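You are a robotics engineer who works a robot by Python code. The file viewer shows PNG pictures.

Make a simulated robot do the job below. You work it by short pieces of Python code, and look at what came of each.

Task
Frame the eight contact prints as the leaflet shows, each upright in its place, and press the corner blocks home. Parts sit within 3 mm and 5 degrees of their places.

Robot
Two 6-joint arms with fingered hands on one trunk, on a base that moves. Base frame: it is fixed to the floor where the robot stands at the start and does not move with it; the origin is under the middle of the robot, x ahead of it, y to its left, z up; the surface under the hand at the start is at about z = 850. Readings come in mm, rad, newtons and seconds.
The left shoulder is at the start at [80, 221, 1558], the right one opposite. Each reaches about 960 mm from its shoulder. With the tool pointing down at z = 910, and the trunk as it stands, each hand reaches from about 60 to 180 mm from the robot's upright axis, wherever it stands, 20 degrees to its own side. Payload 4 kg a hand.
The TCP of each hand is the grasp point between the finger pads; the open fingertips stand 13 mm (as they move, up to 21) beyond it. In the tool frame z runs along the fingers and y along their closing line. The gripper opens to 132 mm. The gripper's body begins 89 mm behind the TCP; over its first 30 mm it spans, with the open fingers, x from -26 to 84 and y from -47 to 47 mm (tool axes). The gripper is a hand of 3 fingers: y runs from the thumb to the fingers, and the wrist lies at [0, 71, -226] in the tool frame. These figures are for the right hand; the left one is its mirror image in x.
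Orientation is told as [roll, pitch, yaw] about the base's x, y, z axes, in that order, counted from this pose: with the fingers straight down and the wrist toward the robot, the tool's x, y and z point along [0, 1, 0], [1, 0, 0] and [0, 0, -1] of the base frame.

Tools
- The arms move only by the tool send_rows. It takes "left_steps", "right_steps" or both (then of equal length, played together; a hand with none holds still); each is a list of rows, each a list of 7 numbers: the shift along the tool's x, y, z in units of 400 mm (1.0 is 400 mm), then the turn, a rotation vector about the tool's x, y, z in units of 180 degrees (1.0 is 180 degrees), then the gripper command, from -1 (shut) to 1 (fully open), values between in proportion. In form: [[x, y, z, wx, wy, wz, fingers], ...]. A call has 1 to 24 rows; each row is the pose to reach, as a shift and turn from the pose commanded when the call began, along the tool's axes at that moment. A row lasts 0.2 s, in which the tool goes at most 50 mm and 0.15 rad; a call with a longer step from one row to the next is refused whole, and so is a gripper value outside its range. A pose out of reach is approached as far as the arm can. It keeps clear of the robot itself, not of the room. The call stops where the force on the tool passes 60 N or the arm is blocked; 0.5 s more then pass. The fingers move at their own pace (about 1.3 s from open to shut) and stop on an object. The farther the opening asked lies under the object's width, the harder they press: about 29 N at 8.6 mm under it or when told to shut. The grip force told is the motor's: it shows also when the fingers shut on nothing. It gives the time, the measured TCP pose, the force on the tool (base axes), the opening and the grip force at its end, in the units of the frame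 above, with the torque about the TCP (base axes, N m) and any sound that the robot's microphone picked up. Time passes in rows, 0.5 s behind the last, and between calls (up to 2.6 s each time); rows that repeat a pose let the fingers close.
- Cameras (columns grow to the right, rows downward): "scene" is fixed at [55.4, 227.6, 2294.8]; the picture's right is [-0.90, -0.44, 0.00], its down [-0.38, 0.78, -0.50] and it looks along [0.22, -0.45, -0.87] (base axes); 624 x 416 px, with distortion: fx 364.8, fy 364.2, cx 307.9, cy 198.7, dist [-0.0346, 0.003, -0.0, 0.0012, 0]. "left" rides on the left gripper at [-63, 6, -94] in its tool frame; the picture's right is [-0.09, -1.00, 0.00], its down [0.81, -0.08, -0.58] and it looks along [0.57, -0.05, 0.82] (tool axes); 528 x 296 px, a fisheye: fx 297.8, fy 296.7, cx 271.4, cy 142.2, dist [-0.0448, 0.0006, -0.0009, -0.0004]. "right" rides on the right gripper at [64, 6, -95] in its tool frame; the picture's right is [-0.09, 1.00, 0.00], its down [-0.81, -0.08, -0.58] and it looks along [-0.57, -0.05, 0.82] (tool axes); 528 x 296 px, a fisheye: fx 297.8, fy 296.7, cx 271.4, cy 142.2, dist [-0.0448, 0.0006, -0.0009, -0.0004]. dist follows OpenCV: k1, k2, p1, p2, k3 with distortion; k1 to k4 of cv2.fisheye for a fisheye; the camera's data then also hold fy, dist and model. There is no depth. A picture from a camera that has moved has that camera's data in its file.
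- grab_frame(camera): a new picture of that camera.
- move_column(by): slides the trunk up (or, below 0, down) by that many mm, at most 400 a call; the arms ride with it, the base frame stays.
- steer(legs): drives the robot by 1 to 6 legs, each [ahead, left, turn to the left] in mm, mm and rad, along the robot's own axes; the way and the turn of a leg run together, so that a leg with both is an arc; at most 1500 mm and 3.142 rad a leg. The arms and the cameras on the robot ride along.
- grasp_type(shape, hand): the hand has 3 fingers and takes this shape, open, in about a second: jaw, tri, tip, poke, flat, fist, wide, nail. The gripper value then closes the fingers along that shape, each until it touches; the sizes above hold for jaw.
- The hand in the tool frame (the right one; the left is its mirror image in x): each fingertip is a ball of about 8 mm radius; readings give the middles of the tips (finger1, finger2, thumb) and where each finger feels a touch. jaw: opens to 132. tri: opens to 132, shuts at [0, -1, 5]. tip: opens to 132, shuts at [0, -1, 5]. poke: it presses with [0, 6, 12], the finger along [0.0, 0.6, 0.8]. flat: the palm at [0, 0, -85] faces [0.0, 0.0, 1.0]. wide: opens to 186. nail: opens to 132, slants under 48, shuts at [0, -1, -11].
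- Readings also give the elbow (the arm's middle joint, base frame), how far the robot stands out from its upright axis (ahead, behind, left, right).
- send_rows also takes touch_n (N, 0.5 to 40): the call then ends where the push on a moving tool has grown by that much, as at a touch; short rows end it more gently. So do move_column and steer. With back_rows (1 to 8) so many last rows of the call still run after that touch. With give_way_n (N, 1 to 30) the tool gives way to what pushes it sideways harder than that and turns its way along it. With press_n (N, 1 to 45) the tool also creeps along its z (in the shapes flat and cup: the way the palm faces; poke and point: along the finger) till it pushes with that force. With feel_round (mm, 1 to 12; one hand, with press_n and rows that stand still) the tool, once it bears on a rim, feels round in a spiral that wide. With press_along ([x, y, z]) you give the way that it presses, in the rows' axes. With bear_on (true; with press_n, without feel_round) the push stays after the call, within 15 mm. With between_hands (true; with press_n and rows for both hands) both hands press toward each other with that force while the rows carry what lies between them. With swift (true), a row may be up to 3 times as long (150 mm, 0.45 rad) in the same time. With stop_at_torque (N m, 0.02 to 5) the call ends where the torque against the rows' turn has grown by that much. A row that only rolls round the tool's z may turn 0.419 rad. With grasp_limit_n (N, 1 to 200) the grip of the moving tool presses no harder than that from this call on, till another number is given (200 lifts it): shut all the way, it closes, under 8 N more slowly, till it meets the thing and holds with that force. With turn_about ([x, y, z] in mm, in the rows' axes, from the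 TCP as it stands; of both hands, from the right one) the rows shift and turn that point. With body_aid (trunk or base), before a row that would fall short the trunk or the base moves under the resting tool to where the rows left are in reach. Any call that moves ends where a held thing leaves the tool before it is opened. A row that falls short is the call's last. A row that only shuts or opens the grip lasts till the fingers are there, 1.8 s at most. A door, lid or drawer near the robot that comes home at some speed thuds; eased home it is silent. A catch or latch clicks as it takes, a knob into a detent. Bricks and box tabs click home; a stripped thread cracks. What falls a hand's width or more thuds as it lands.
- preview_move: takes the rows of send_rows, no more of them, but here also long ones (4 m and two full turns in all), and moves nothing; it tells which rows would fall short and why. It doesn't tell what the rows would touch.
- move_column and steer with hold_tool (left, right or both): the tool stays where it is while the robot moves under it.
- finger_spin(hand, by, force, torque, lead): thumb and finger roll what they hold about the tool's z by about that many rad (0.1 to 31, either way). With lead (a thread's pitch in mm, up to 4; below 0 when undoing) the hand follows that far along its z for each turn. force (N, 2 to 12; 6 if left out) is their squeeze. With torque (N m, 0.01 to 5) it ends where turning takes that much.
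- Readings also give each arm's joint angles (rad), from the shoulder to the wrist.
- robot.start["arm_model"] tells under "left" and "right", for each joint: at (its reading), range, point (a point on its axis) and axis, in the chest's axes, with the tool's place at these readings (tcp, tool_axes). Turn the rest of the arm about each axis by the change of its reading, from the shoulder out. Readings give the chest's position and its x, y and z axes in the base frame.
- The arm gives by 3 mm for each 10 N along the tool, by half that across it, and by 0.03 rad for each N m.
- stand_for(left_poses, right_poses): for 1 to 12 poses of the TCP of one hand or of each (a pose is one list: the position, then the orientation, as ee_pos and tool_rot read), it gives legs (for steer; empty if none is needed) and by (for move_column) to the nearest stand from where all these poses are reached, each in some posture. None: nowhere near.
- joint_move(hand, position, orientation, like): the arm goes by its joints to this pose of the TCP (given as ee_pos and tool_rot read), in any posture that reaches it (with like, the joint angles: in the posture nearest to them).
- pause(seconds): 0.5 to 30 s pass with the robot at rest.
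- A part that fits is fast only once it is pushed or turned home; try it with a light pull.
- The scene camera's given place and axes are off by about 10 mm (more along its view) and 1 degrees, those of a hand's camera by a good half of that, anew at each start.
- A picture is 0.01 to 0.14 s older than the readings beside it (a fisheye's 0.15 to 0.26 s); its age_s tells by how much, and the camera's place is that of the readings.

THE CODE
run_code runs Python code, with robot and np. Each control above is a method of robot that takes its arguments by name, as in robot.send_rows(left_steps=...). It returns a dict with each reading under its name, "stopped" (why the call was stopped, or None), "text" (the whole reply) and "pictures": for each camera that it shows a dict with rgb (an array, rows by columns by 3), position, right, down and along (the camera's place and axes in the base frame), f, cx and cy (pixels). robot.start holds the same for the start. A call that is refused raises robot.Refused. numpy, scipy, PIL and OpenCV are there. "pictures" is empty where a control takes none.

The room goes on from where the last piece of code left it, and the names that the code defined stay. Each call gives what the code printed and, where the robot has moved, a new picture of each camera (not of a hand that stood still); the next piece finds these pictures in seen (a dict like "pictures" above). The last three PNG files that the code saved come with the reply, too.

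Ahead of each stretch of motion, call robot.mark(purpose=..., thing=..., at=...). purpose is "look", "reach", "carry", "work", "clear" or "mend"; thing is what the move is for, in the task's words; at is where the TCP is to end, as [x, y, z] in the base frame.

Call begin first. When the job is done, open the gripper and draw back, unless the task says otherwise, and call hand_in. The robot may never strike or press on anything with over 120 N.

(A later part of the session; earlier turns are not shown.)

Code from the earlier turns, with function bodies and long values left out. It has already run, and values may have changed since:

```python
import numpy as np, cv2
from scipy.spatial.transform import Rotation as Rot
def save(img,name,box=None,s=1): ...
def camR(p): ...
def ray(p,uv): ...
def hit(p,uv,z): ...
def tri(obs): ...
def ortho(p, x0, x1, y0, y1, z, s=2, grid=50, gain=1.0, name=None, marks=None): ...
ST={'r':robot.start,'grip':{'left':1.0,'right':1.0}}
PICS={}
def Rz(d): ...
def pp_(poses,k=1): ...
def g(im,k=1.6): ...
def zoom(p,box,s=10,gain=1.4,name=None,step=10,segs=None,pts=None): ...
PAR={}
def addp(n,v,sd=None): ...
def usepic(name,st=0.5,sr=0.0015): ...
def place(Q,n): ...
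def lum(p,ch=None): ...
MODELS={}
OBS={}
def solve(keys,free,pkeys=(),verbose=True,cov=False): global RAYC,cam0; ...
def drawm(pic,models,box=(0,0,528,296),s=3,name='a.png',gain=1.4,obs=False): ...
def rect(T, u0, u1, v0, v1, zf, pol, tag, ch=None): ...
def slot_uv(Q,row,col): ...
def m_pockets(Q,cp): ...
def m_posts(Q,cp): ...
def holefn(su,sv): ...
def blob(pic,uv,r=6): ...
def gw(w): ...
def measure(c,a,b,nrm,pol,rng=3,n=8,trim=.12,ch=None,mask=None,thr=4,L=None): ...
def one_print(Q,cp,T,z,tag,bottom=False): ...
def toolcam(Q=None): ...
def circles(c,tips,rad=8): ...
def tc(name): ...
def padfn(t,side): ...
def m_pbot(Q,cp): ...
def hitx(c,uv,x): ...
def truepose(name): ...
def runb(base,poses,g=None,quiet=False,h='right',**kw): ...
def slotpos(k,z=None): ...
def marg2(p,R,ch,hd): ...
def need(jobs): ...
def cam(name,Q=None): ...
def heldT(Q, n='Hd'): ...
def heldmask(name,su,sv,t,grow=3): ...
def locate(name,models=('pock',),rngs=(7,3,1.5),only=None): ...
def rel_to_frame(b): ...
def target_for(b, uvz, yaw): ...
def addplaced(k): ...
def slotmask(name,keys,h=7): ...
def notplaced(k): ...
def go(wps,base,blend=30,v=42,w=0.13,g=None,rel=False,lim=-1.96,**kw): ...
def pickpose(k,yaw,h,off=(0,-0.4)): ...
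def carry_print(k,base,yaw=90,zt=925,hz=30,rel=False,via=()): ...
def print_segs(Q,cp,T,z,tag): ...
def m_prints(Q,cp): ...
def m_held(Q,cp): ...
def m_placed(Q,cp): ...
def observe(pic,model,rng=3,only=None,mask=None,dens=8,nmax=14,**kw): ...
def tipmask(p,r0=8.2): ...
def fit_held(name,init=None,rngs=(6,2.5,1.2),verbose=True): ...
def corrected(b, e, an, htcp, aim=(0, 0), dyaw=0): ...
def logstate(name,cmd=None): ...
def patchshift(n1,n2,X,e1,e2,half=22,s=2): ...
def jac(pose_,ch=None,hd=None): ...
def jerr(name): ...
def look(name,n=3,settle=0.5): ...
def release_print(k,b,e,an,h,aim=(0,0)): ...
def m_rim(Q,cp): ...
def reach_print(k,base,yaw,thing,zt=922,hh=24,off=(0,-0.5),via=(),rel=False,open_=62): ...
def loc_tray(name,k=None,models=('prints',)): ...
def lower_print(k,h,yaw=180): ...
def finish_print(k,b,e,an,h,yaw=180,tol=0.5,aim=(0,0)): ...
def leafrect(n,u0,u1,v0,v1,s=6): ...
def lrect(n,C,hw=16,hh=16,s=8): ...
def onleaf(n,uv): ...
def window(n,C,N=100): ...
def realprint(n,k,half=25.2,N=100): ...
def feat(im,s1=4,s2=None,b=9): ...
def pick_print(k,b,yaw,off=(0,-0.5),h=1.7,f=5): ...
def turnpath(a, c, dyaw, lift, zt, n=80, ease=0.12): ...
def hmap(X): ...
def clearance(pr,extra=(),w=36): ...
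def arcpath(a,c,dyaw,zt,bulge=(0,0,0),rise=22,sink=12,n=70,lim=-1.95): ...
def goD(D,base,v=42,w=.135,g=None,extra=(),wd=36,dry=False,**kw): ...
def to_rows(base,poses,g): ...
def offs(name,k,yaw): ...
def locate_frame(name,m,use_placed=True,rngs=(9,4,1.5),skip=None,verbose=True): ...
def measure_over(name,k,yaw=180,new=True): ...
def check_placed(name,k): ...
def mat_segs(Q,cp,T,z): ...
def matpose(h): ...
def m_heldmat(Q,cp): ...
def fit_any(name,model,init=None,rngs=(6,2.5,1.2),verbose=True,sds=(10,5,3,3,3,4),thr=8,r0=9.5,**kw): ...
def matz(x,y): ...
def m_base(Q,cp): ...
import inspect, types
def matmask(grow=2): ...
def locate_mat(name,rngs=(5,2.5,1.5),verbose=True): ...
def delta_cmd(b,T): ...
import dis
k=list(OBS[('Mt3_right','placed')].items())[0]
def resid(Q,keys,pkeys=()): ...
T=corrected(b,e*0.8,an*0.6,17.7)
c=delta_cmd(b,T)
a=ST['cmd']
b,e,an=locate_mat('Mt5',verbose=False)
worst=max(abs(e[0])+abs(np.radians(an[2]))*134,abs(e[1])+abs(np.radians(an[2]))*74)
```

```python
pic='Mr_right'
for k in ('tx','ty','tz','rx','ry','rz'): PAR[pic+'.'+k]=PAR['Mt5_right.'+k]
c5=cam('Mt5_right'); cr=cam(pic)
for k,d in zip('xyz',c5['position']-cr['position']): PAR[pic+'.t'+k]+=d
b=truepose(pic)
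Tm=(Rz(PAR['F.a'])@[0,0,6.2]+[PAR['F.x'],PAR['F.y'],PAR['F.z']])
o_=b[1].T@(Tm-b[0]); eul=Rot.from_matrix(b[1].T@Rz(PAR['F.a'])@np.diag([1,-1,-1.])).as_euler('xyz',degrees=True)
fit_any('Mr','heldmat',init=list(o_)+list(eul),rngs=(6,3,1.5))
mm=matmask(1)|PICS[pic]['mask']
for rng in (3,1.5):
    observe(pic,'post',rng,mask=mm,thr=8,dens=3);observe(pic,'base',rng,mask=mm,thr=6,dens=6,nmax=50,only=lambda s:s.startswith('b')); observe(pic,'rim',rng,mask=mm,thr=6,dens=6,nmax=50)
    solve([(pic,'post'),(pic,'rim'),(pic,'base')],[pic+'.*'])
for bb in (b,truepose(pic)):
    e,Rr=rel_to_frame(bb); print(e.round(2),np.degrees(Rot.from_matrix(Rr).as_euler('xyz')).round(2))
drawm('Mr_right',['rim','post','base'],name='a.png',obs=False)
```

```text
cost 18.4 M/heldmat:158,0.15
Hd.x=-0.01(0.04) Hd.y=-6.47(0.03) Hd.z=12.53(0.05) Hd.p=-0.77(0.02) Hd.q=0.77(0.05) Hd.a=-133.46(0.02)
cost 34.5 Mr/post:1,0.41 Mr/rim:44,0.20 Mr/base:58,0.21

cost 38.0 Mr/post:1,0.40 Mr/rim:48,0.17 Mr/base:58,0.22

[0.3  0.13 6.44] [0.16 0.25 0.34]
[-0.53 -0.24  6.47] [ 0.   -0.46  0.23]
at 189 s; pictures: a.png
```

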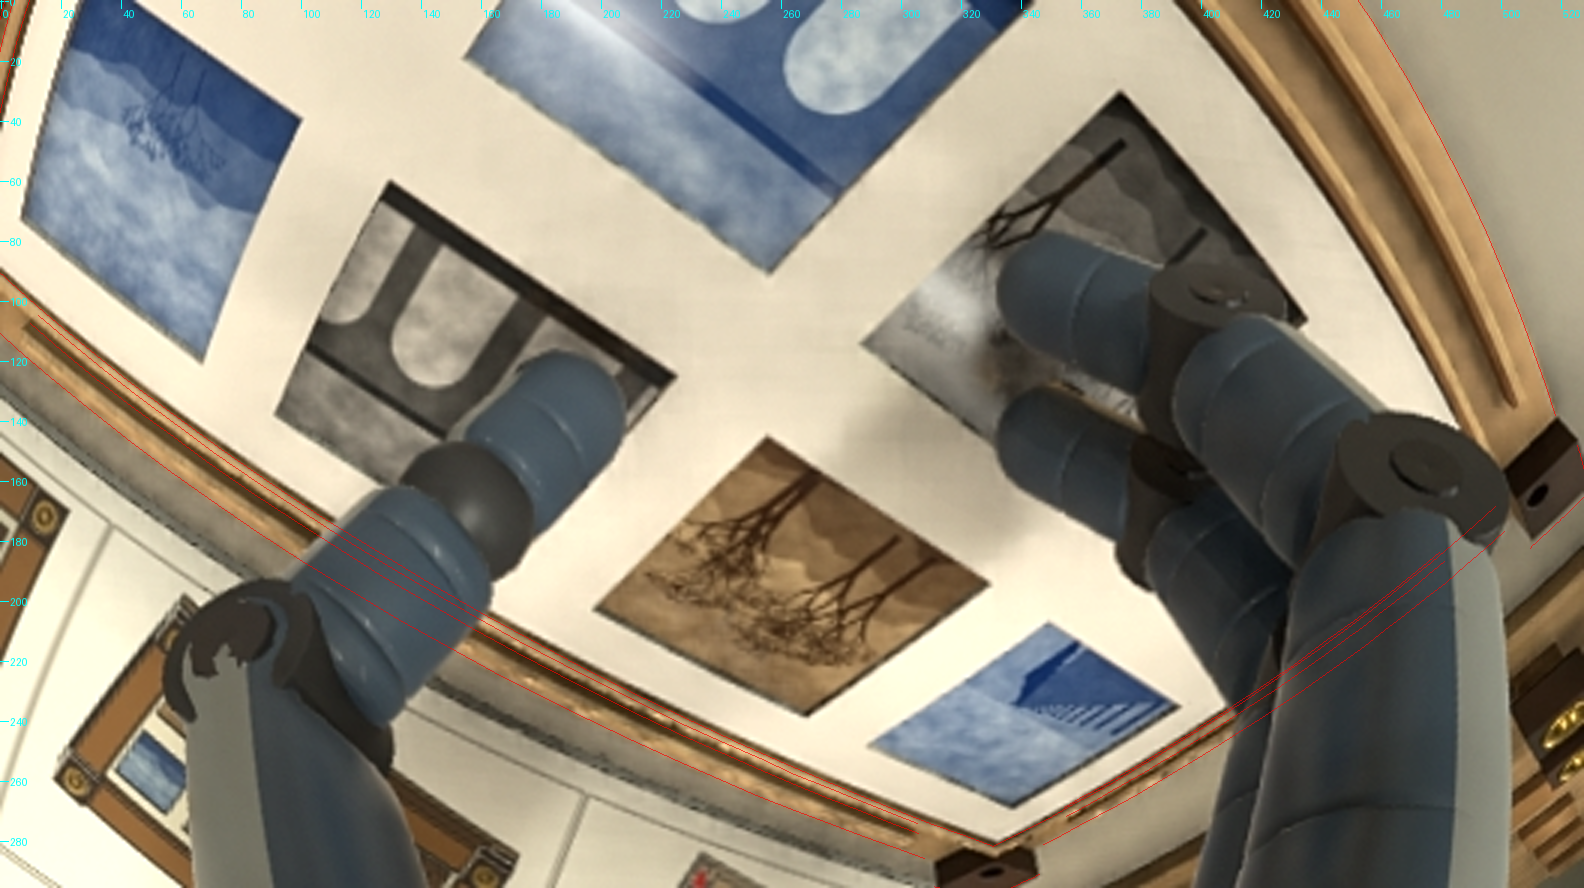

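```python
ims=[g(PICS[n+'_right']['rgb'],1.3) for n in ('Mg','Md','Mu','H1','G1','W2')]
im=np.vstack([np.hstack(ims[0:2]),np.hstack(ims[2:4]),np.hstack(ims[4:6])])
save(im,'a.png',s=2)
for n in ('Mg','Md','Mu','H1','G1','W2','drive1','T1g','B4g','B2g','T4g'): 
    c=cam(n+'_right'); print(n,c['position'].round(0),np.round(c['along'],2))
```

```text
Mg [ 744.  159. 1005.] [ 0.39  0.42 -0.82]
Md [741. 160. 974.] [ 0.39  0.42 -0.82]
Mu [743. 157. 982.] [ 0.37  0.44 -0.82]
H1 [ 685.   -1. 1012.] [-0.    0.58 -0.81]
G1 [691. -17. 970.] [-0.    0.58 -0.81]
W2 [ 647.  -50. 1055.] [ 0.12  0.56 -0.82]
drive1 [ 809.  -10. 1036.] [-0.02 -0.58 -0.82]
T1g [614. 219. 990.] [ 0.58 -0.   -0.81]
B4g [602. 299. 985.] [ 0.58 -0.   -0.82]
B2g [617. 134. 987.] [ 0.58  0.   -0.82]
T4g [527. 289. 993.] [ 0.59  0.01 -0.81]
at 189 s; pictures: none, as the robot has not moved
```

View a.png

```text
The path a.png is not an absolute path, it should start with `/`. Maybe you meant /a.png?
```

```python
save(g(PICS['Mg_right']['rgb'],1.3),'a.png',s=3)
save(g(PICS['Mu_right']['rgb'],1.3),'b.png',s=3)
save(g(PICS['B2g_right']['rgb'],1.3),'c.png',s=3)
```

```text
at 189 s; pictures: a.png, b.png, c.png
```

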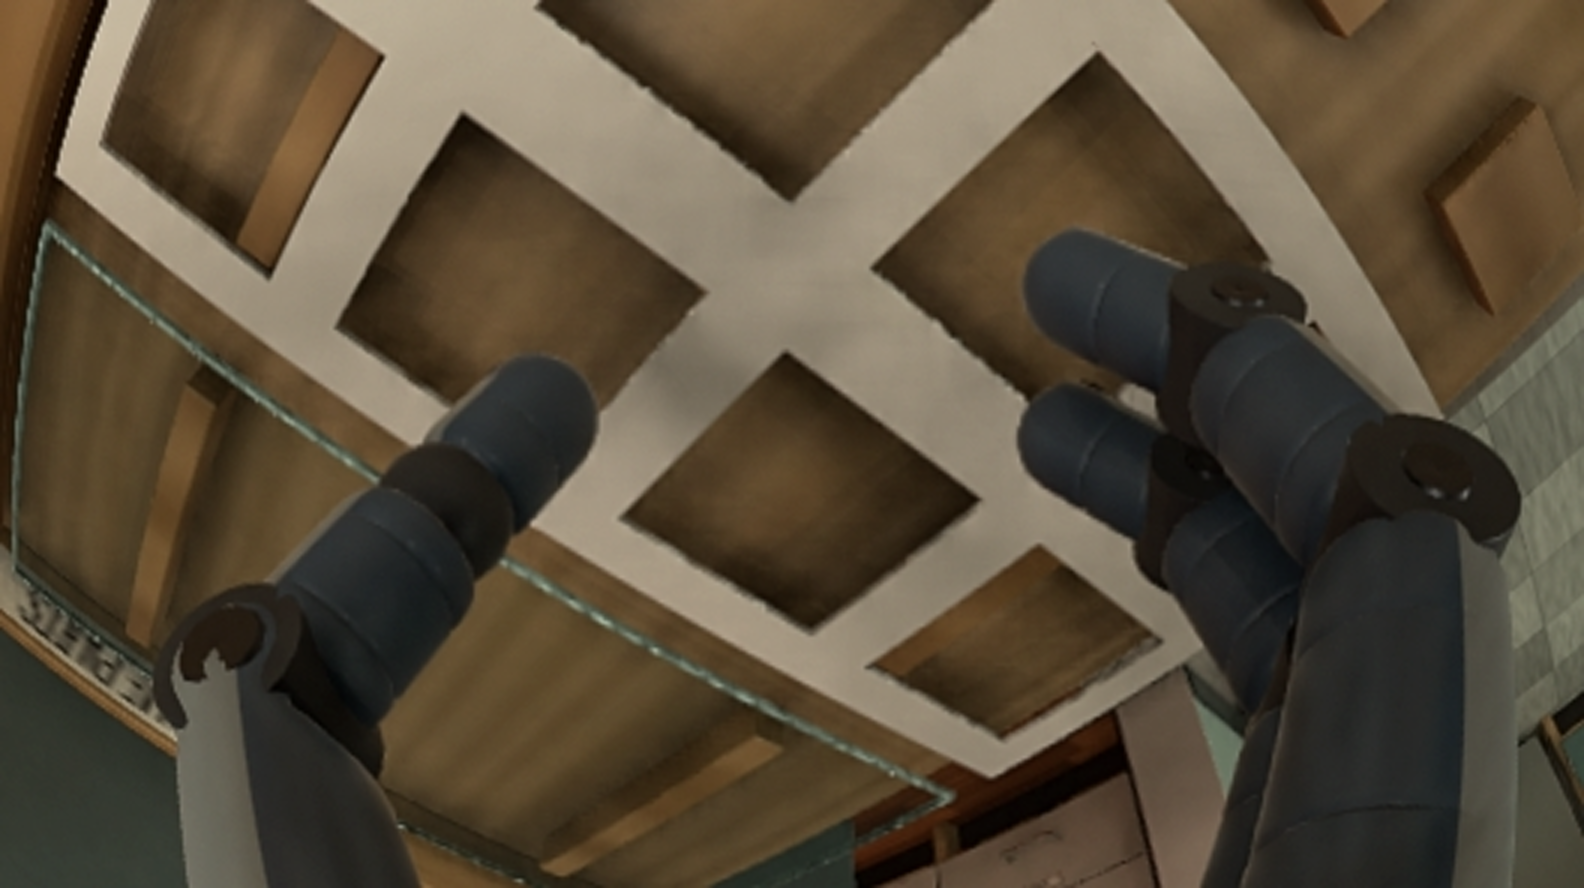

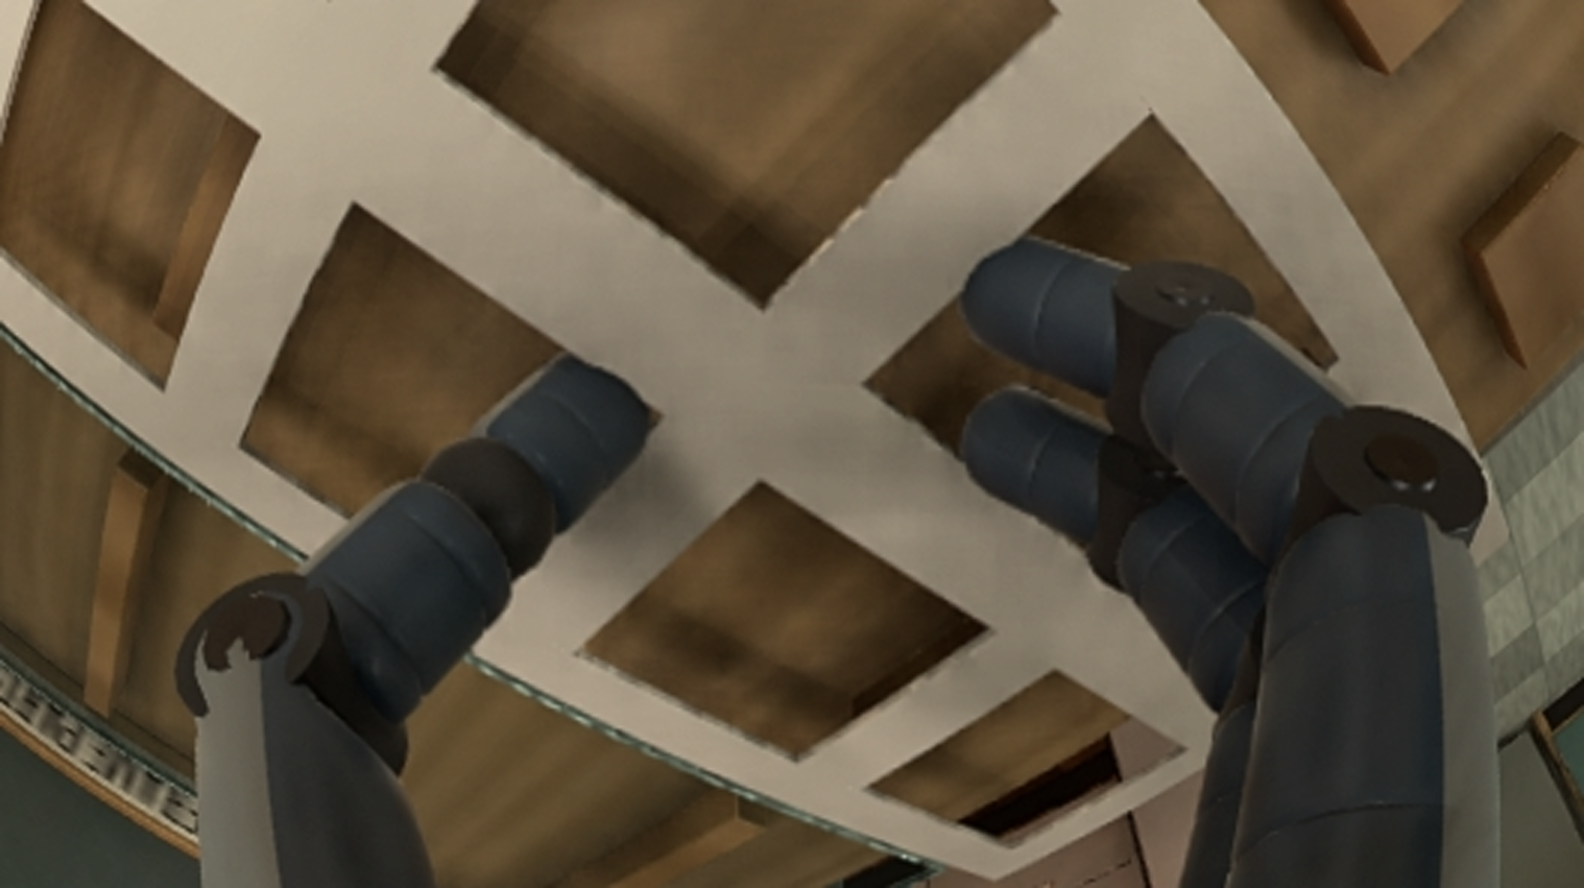

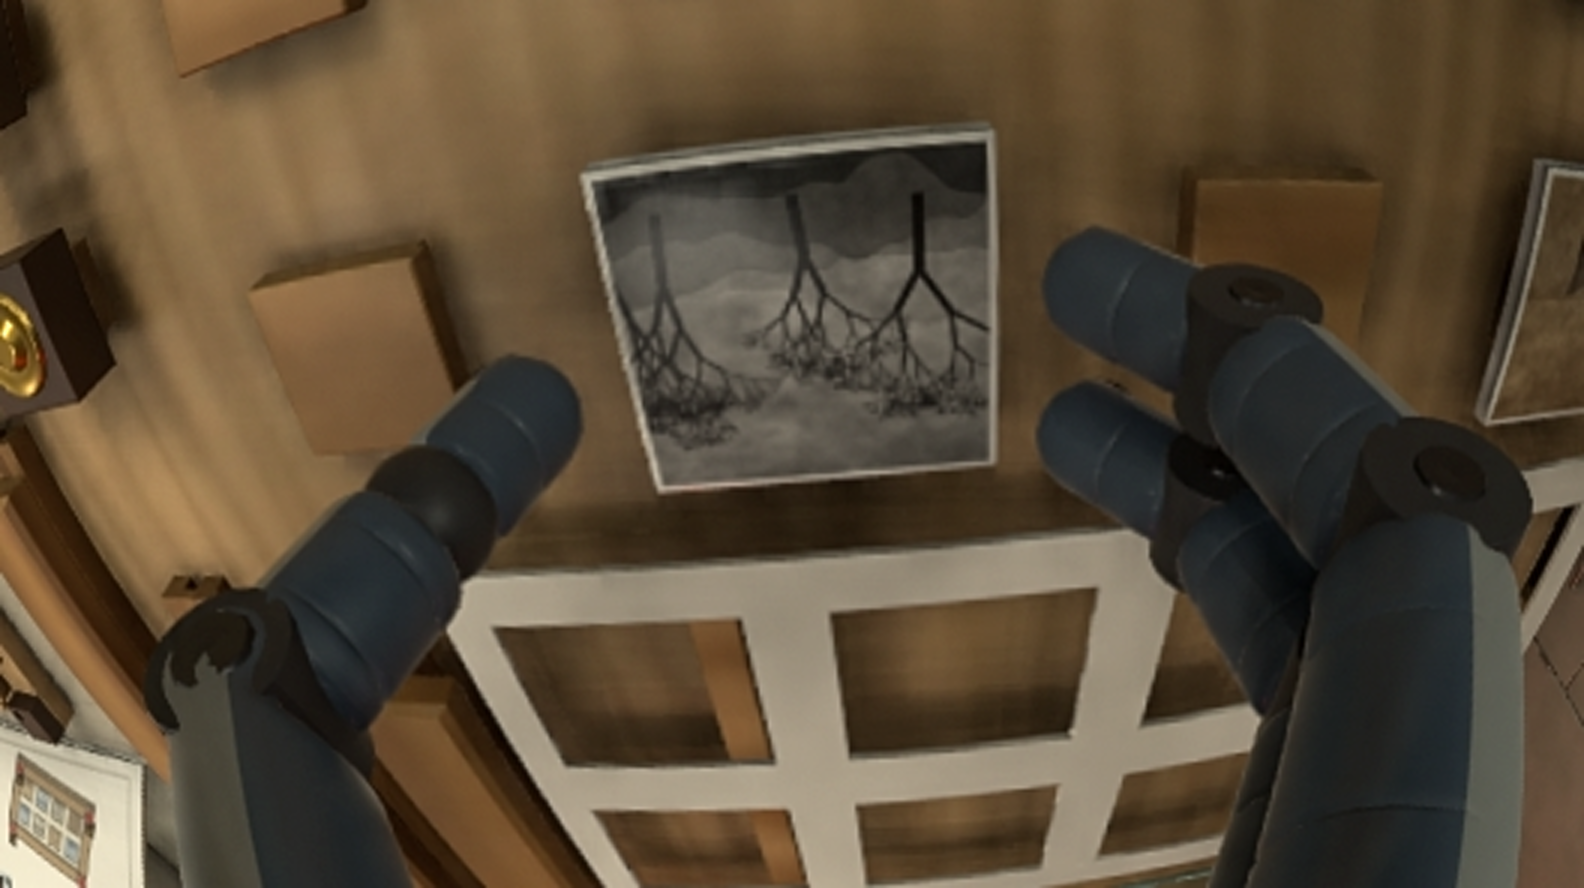

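```python
save(g(PICS['W2_right']['rgb'],1.4),'a.png',s=3)
save(g(PICS['H1_right']['rgb'],1.4),'b.png',s=3)
fr=[robot.grab_frame(camera='scene') for i in range(6)]
print(fr[0].keys())
sc=dict(fr[0]['pictures']['scene']) if 'pictures' in fr[0] else dict(fr[0])
sc['rgb']=np.mean([(f_['pictures']['scene'] if 'pictures' in f_ else f_)['rgb'] for f_ in fr],0).astype(np.uint8)
PICS['M_scene']=sc
_=ortho(sc,540,1120,-180,400,878,s=2,grid=50,gain=1.5,name='c.png')
```

```text
dict_keys(['stopped', 'text', 'taken', 'pictures'])
at 189 s; pictures: a.png, b.png, c.png
```

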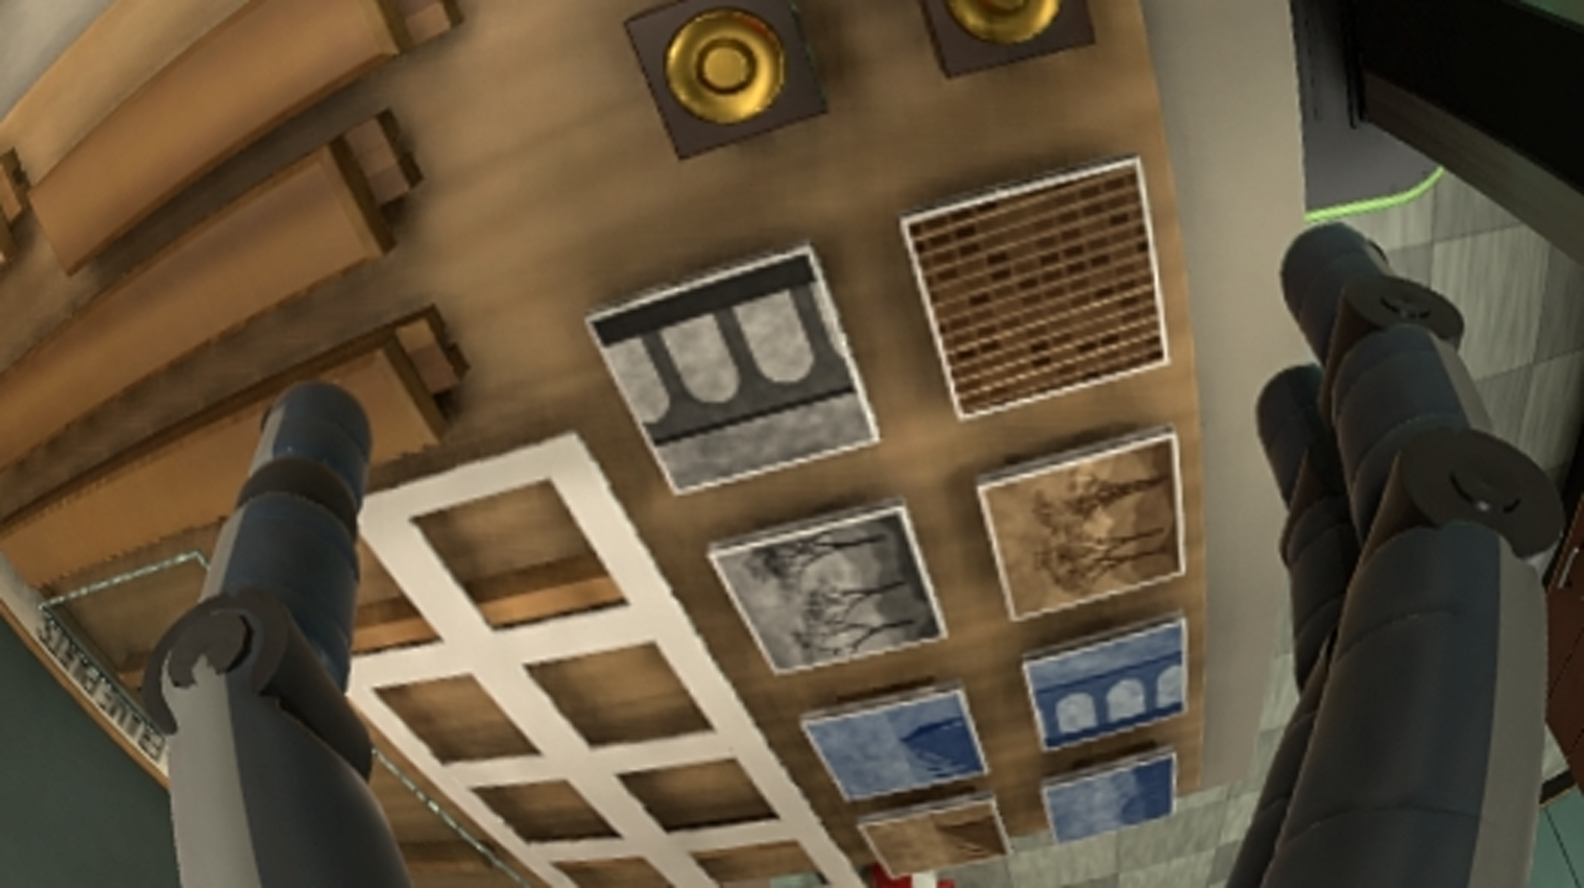

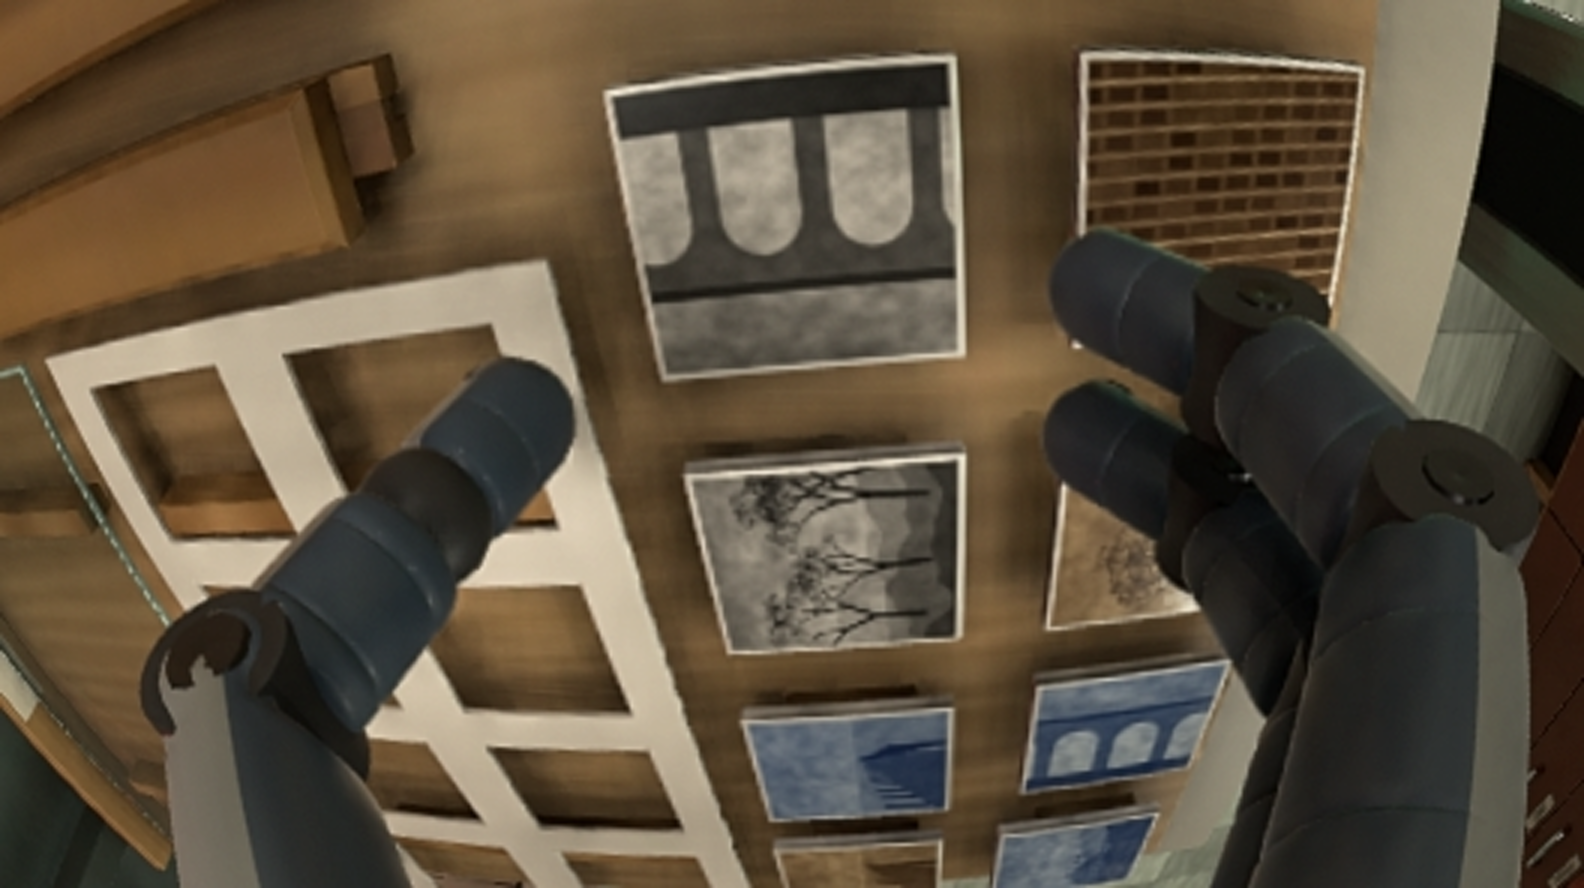

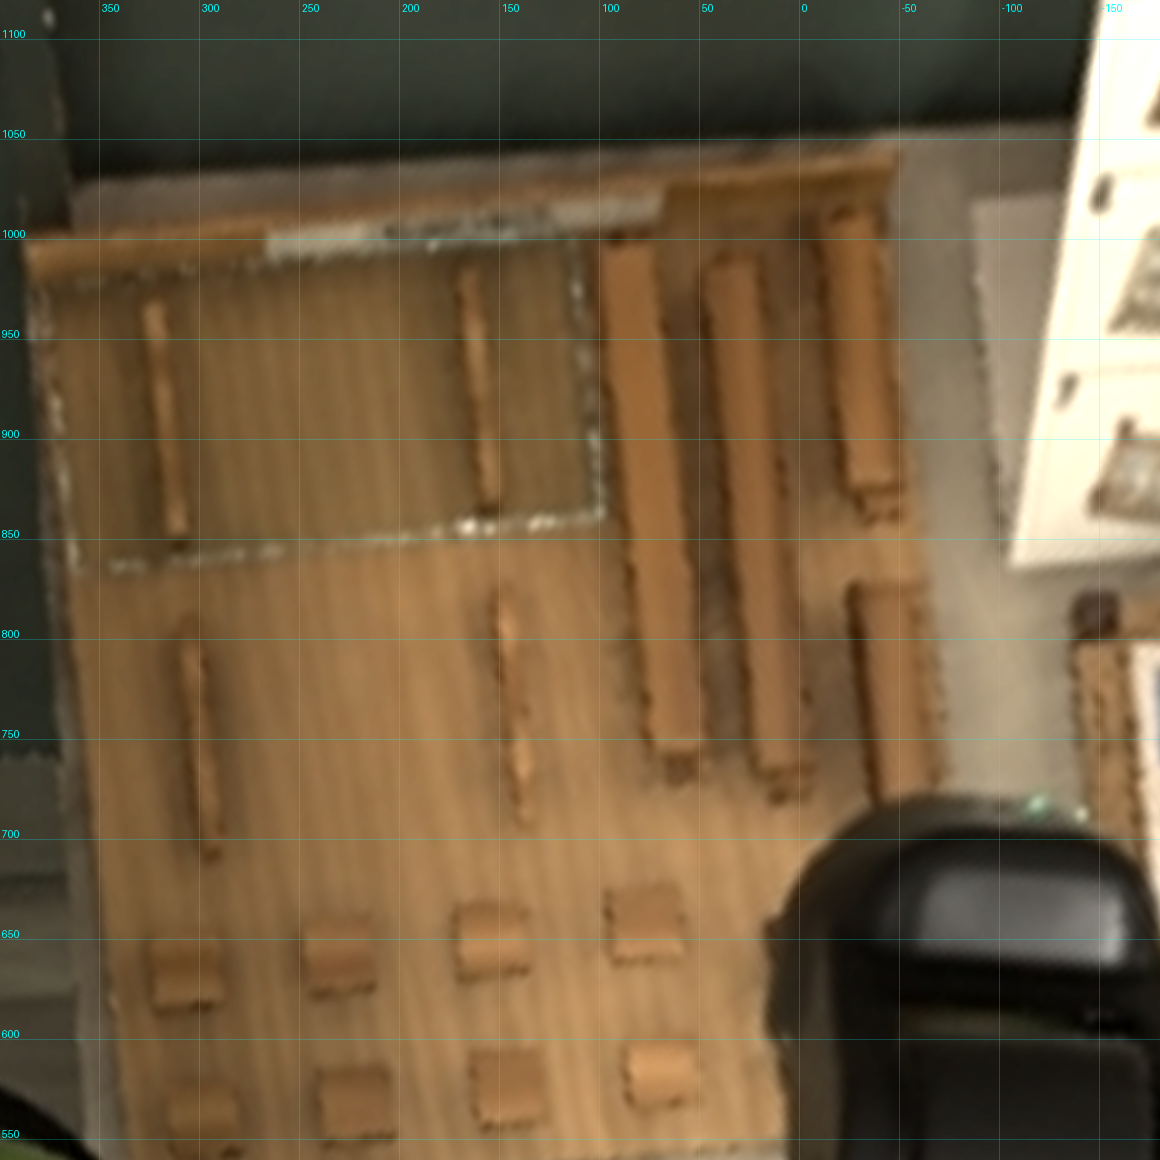

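```python
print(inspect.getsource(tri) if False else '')
o=lambda n,u,v:(cam(n+'_right'),np.array([u/3-1/3,v/3-1/3]))
print('near right',tri([o('Mg',50,225),o('W2',197,553),o('H1',22,371)]))
print('far right',tri([o('Mg',17,565),o('W2',42,607)]))
for n,u,v in (('Mg',952,797),('Mg',50,225),('Mg',17,565),('Mg',405,828),('Mg',555,882)): print(hit(*o(n,u,v),877.5))
for k,v,sd in (('x',947,10),('y',217,10),('a',5.8,2),('z',877.5,2),('su',73.5,2),('sv',134.3,2)): addp('G.'+k,v,sd)
def glass_segs(Q,cp,T,z): return rect(T,-Q['G.su'],Q['G.su'],-Q['G.sv'],Q['G.sv'],z,2,'g',(-.5,.6,.9))
MODELS['glass']=lambda Q,cp: glass_segs(Q,cp,place(Q,'G'),Q['G.z'])
GPI=['Mg_right','W2_right','H1_right','Md_right']
for rng in (6,3,2):
    for p_ in GPI: observe(p_,'glass',rng,mask=tipmask(PICS[p_],9.5) if 'tips' in PICS[p_] else None,dens=4,nmax=50,thr=8,trim=.03)
    solve([(p_,'glass') for p_ in GPI],['G.*'])
drawm('Mg_right',['glass'],name='a.png',obs=True); drawm('W2_right',['glass'],box=(0,130,200,296),s=6,name='b.png',obs=True)
```

```text
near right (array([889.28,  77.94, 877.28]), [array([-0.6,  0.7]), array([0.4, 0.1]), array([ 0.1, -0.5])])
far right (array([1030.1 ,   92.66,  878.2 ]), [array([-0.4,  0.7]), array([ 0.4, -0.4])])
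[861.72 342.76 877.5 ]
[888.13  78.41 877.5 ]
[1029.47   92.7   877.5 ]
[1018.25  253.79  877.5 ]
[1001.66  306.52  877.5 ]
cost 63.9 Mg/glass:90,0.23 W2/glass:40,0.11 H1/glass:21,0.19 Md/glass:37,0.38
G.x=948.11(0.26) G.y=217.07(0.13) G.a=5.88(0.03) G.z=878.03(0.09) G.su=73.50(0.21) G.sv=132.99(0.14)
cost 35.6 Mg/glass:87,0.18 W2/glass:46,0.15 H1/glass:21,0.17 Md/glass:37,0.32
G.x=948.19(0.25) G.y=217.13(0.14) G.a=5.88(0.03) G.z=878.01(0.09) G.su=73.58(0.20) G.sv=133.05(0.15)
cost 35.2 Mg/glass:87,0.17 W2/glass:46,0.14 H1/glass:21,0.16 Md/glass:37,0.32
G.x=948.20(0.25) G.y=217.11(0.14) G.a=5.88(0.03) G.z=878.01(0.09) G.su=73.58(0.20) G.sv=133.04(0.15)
at 189 s; pictures: a.png, b.png
```

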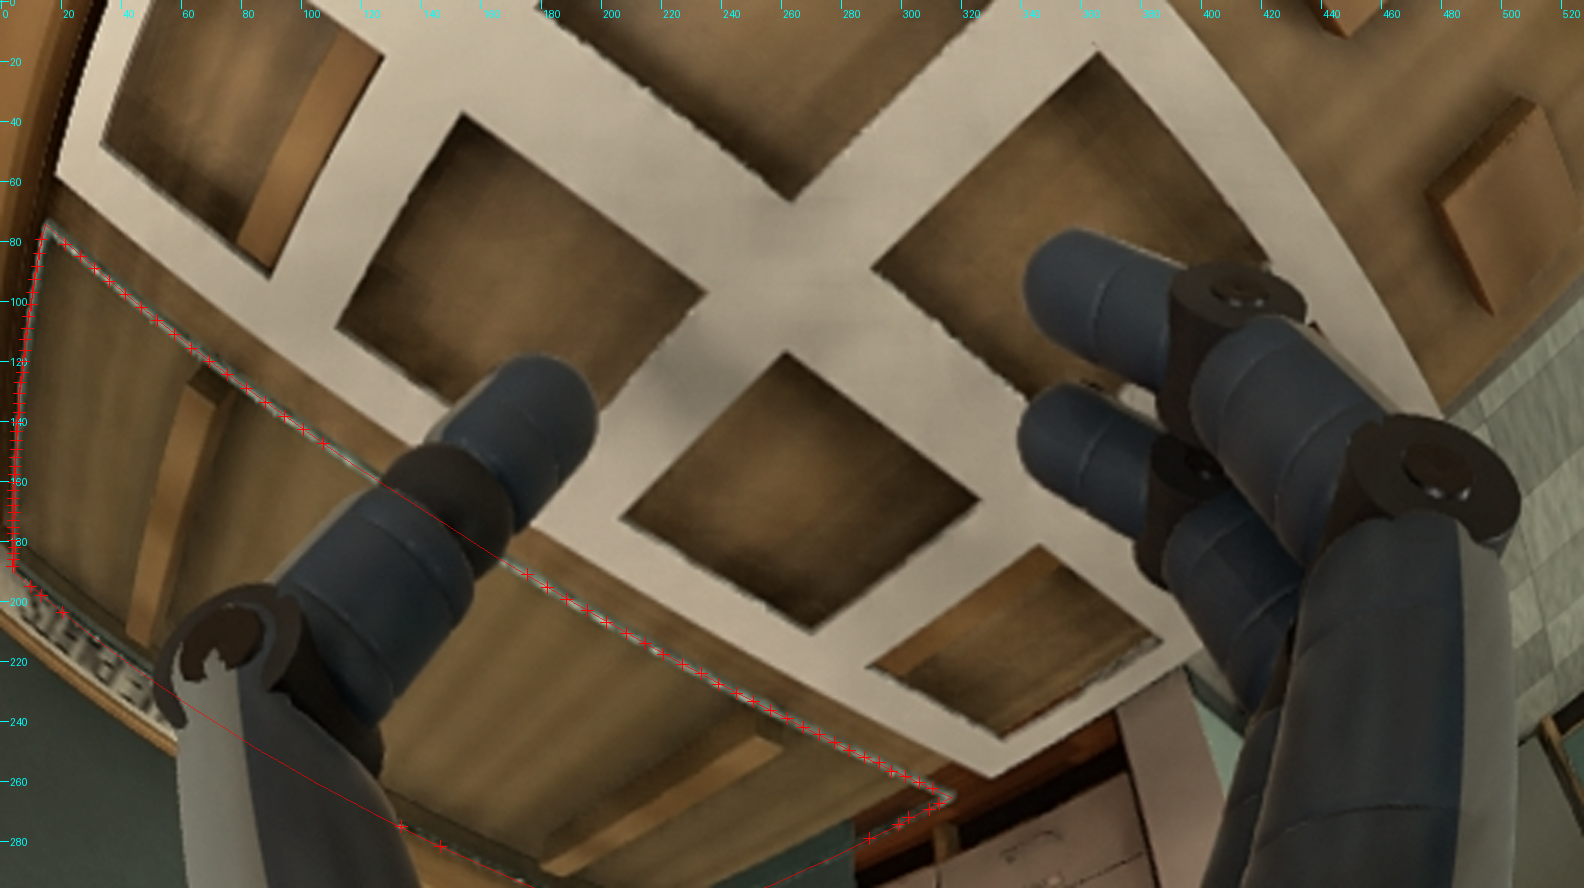

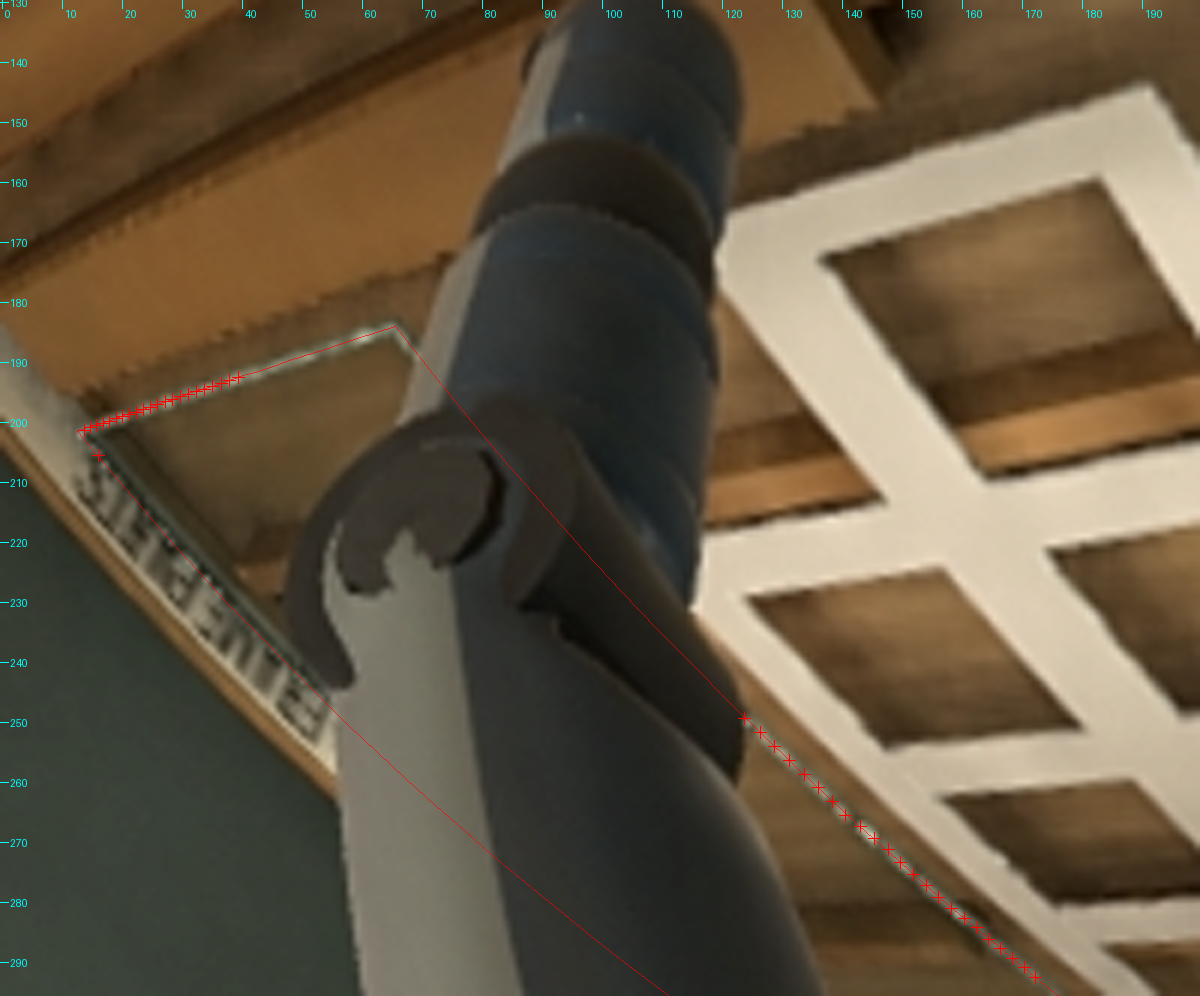

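```python
TG=place(PAR,'G'); RG=Rz(PAR['G.a']); G0=np.array([PAR['G.x'],PAR['G.y'],0])
def uz_line(n,u,v):
    c=cam(n+'_right'); d=RG.T@ray(c,np.array([u,v],float)); p=RG.T@(c['position']-G0)
    return p,d
# each pixel on a line parallel to the glass's long edge gives a line in the (u,z) plane
def show_uz(lab,L):
    A=[];B=[]
    for n,u,v in L:
        p,d=uz_line(n,u,v); nn=np.array([d[2],-d[0]]); nn/=np.linalg.norm(nn); A.append(nn); B.append(nn@[p[0],p[2]])
        print('  ',n,'z at u=85: %.1f slope %.3f'%(p[2]+(85-p[0])*d[2]/d[0],d[2]/d[0]))
    print(lab,np.linalg.lstsq(np.array(A),np.array(B),rcond=None)[0])
a1=zoom(cam('Mg_right'),(0,170,80,270),s=8,gain=1.8); a2=zoom(cam('Md_right'),(0,196,80,296),s=8,gain=1.8)
save(np.hstack([a1,a2]),'a.png')
a1=zoom(cam('W2_right'),(0,170,80,270),s=8,gain=1.8); a2=zoom(cam('H1_right'),(0,196,80,296),s=8,gain=1.8)
save(np.hstack([a1,a2]),'b.png')
save(g(PICS['drive1_right']['rgb'],1.4),'c.png',s=3)
```

```text
at 189 s; pictures: a.png, b.png, c.png
```

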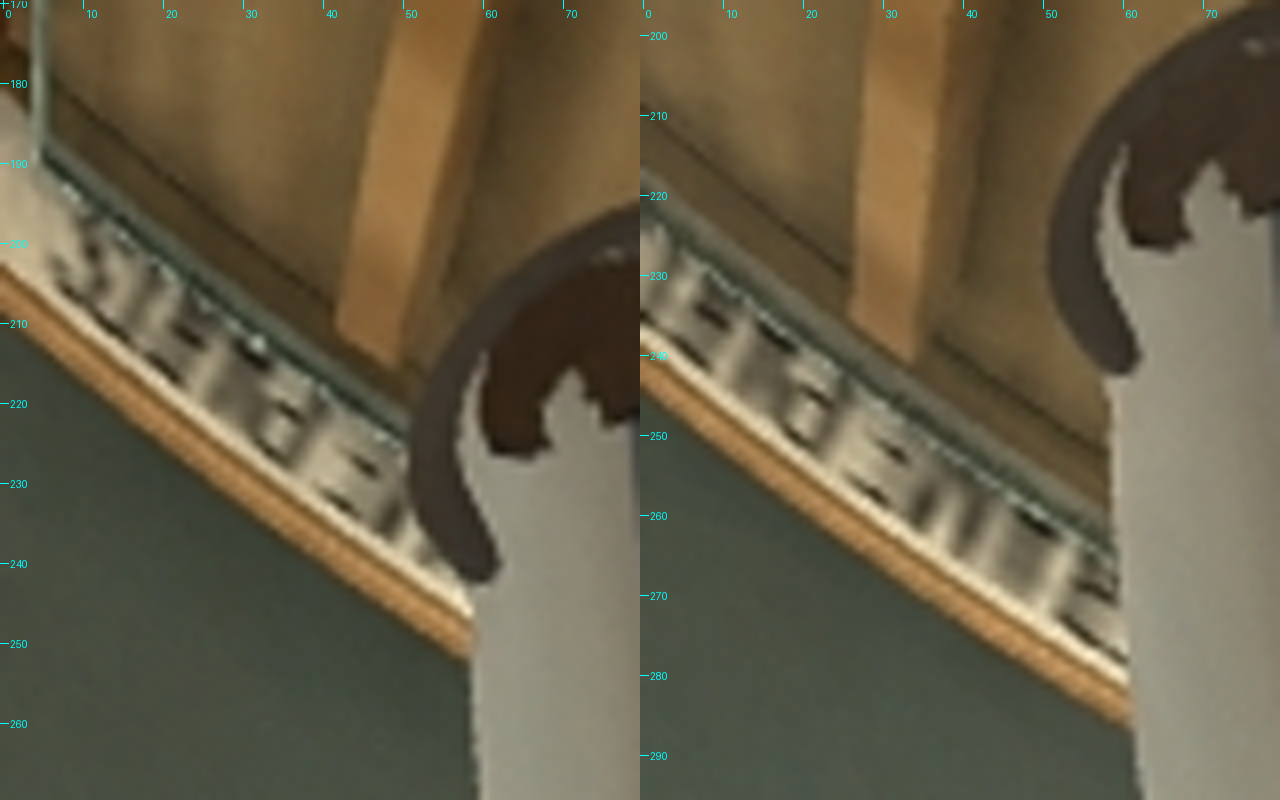

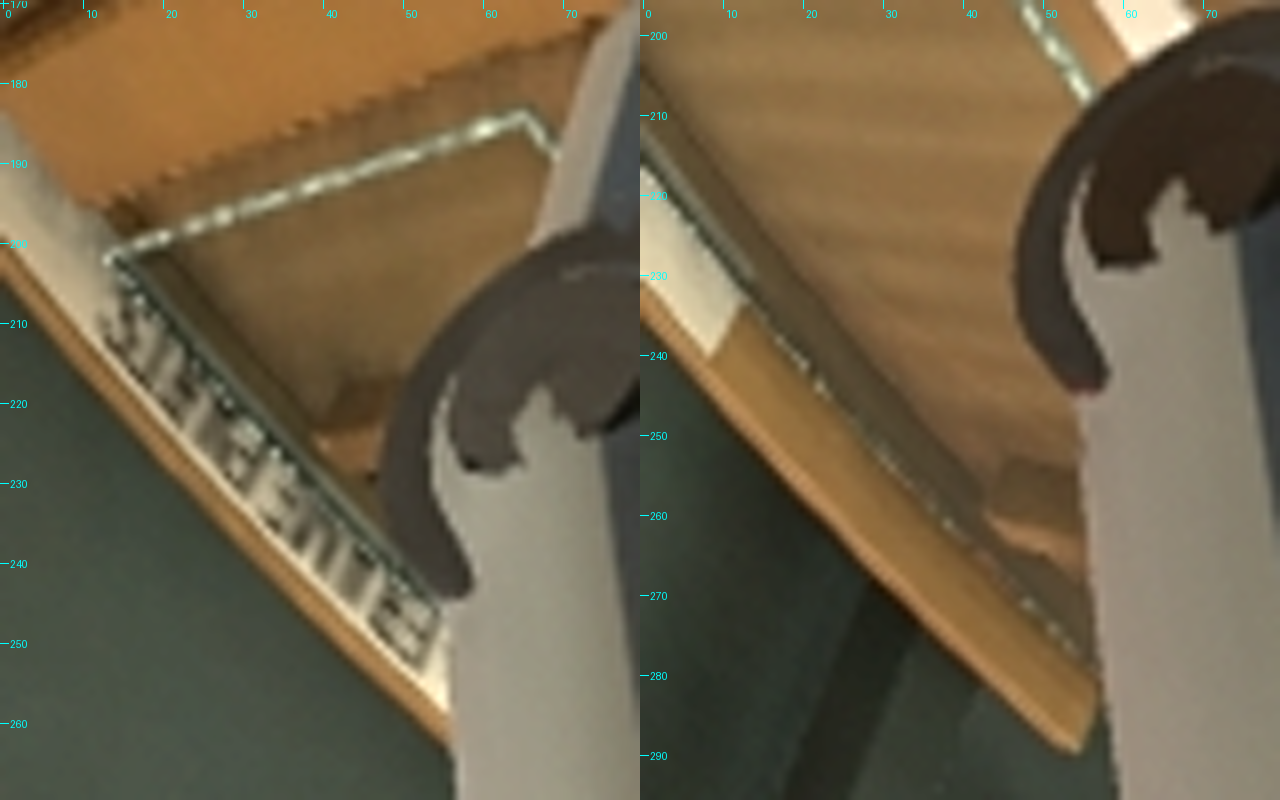

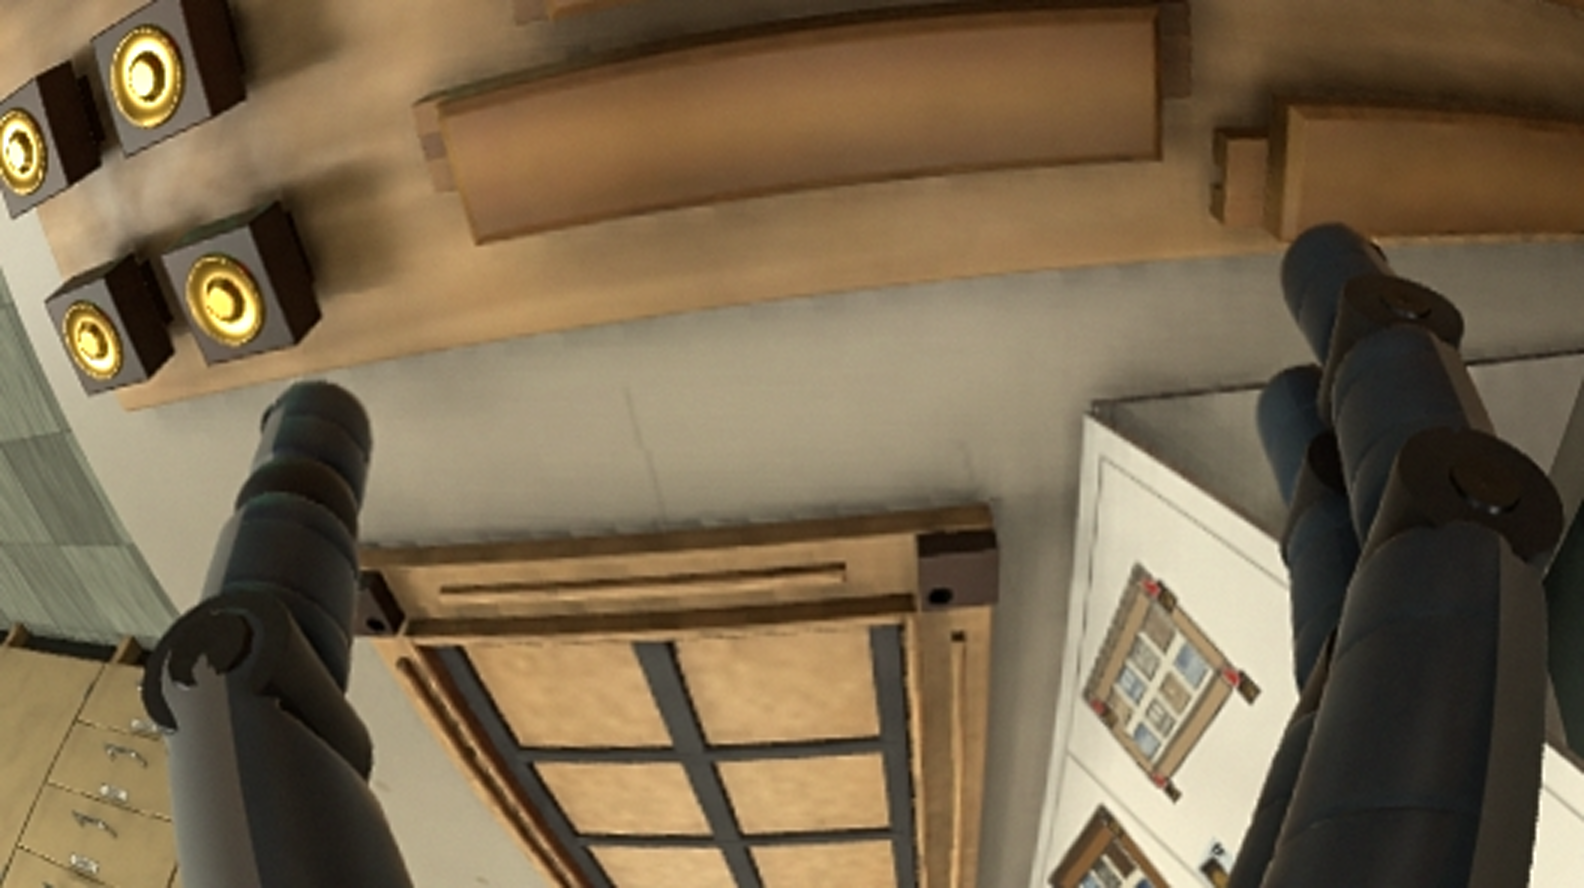

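```python
Z=lambda n,px,py,y0,off=0:(n,(px-off)/8-.44,py/8-.44+y0)
show_uz('foot',[Z('Mg',200,205,170),Z('Mg',320,300,170),Z('Md',760,205,196,640),Z('Md',1040,408,196,640),Z('W2',240,347,170),Z('H1',860,360,196,640)])
show_uz('top back',[Z('Mg',240,498,170),Z('Mg',400,613,170),Z('Md',800,520,196,640),Z('Md',1040,672,196,640),Z('W2',160,463,170),Z('W2',400,700,170),Z('H1',880,580,196,640)])
show_uz('top front',[Z('Mg',240,462,170),Z('Md',800,485,196,640),Z('W2',160,435,170)])
show_uz('glass far',[Z('Mg',350,412,170),Z('Md',940,452,196,640),Z('H1',880,450,196,640),Z('W2',230,405,170)])
# tray floor: its right edge and near right corner
print(tri([o('drive1',125,408),o('W1',1,1)]) if False else '')
sc=PICS['M_scene']; a=zoom(sc,(60,220,220,370),s=7,gain=1.6,name='a.png')
save(g(PICS['W1_right']['rgb'],1.4),'b.png',s=3)
save(g(PICS['lookA_right']['rgb'],1.4),'c.png',s=3)
```

```text
Mg z at u=85: 861.0 slope -0.490
   Mg z at u=85: 861.2 slope -0.489
   Md z at u=85: 860.5 slope -0.380
   Md z at u=85: 860.1 slope -0.381
   W2 z at u=85: 862.4 slope -0.466
   H1 z at u=85: 862.5 slope -0.405
foot [ 91.62 858.41]
   Mg z at u=85: 893.0 slope -0.381
   Mg z at u=85: 893.2 slope -0.380
   Md z at u=85: 894.1 slope -0.267
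   Md z at u=85: 892.7 slope -0.272
   W2 z at u=85: 894.1 slope -0.390
   W2 z at u=85: 893.2 slope -0.392
   H1 z at u=85: 893.7 slope -0.320
top back [ 84.43 893.61]
   Mg z at u=85: 888.7 slope -0.396
   Md z at u=85: 890.0 slope -0.281
   W2 z at u=85: 889.8 slope -0.400
top front [ 79.08 891.61]
   Mg z at u=85: 872.6 slope -0.450
   Md z at u=85: 874.0 slope -0.335
   H1 z at u=85: 872.9 slope -0.377
   W2 z at u=85: 873.2 slope -0.440
glass far [ 76.45 876.58]
at 189 s; pictures: a.png, b.png, c.png
```

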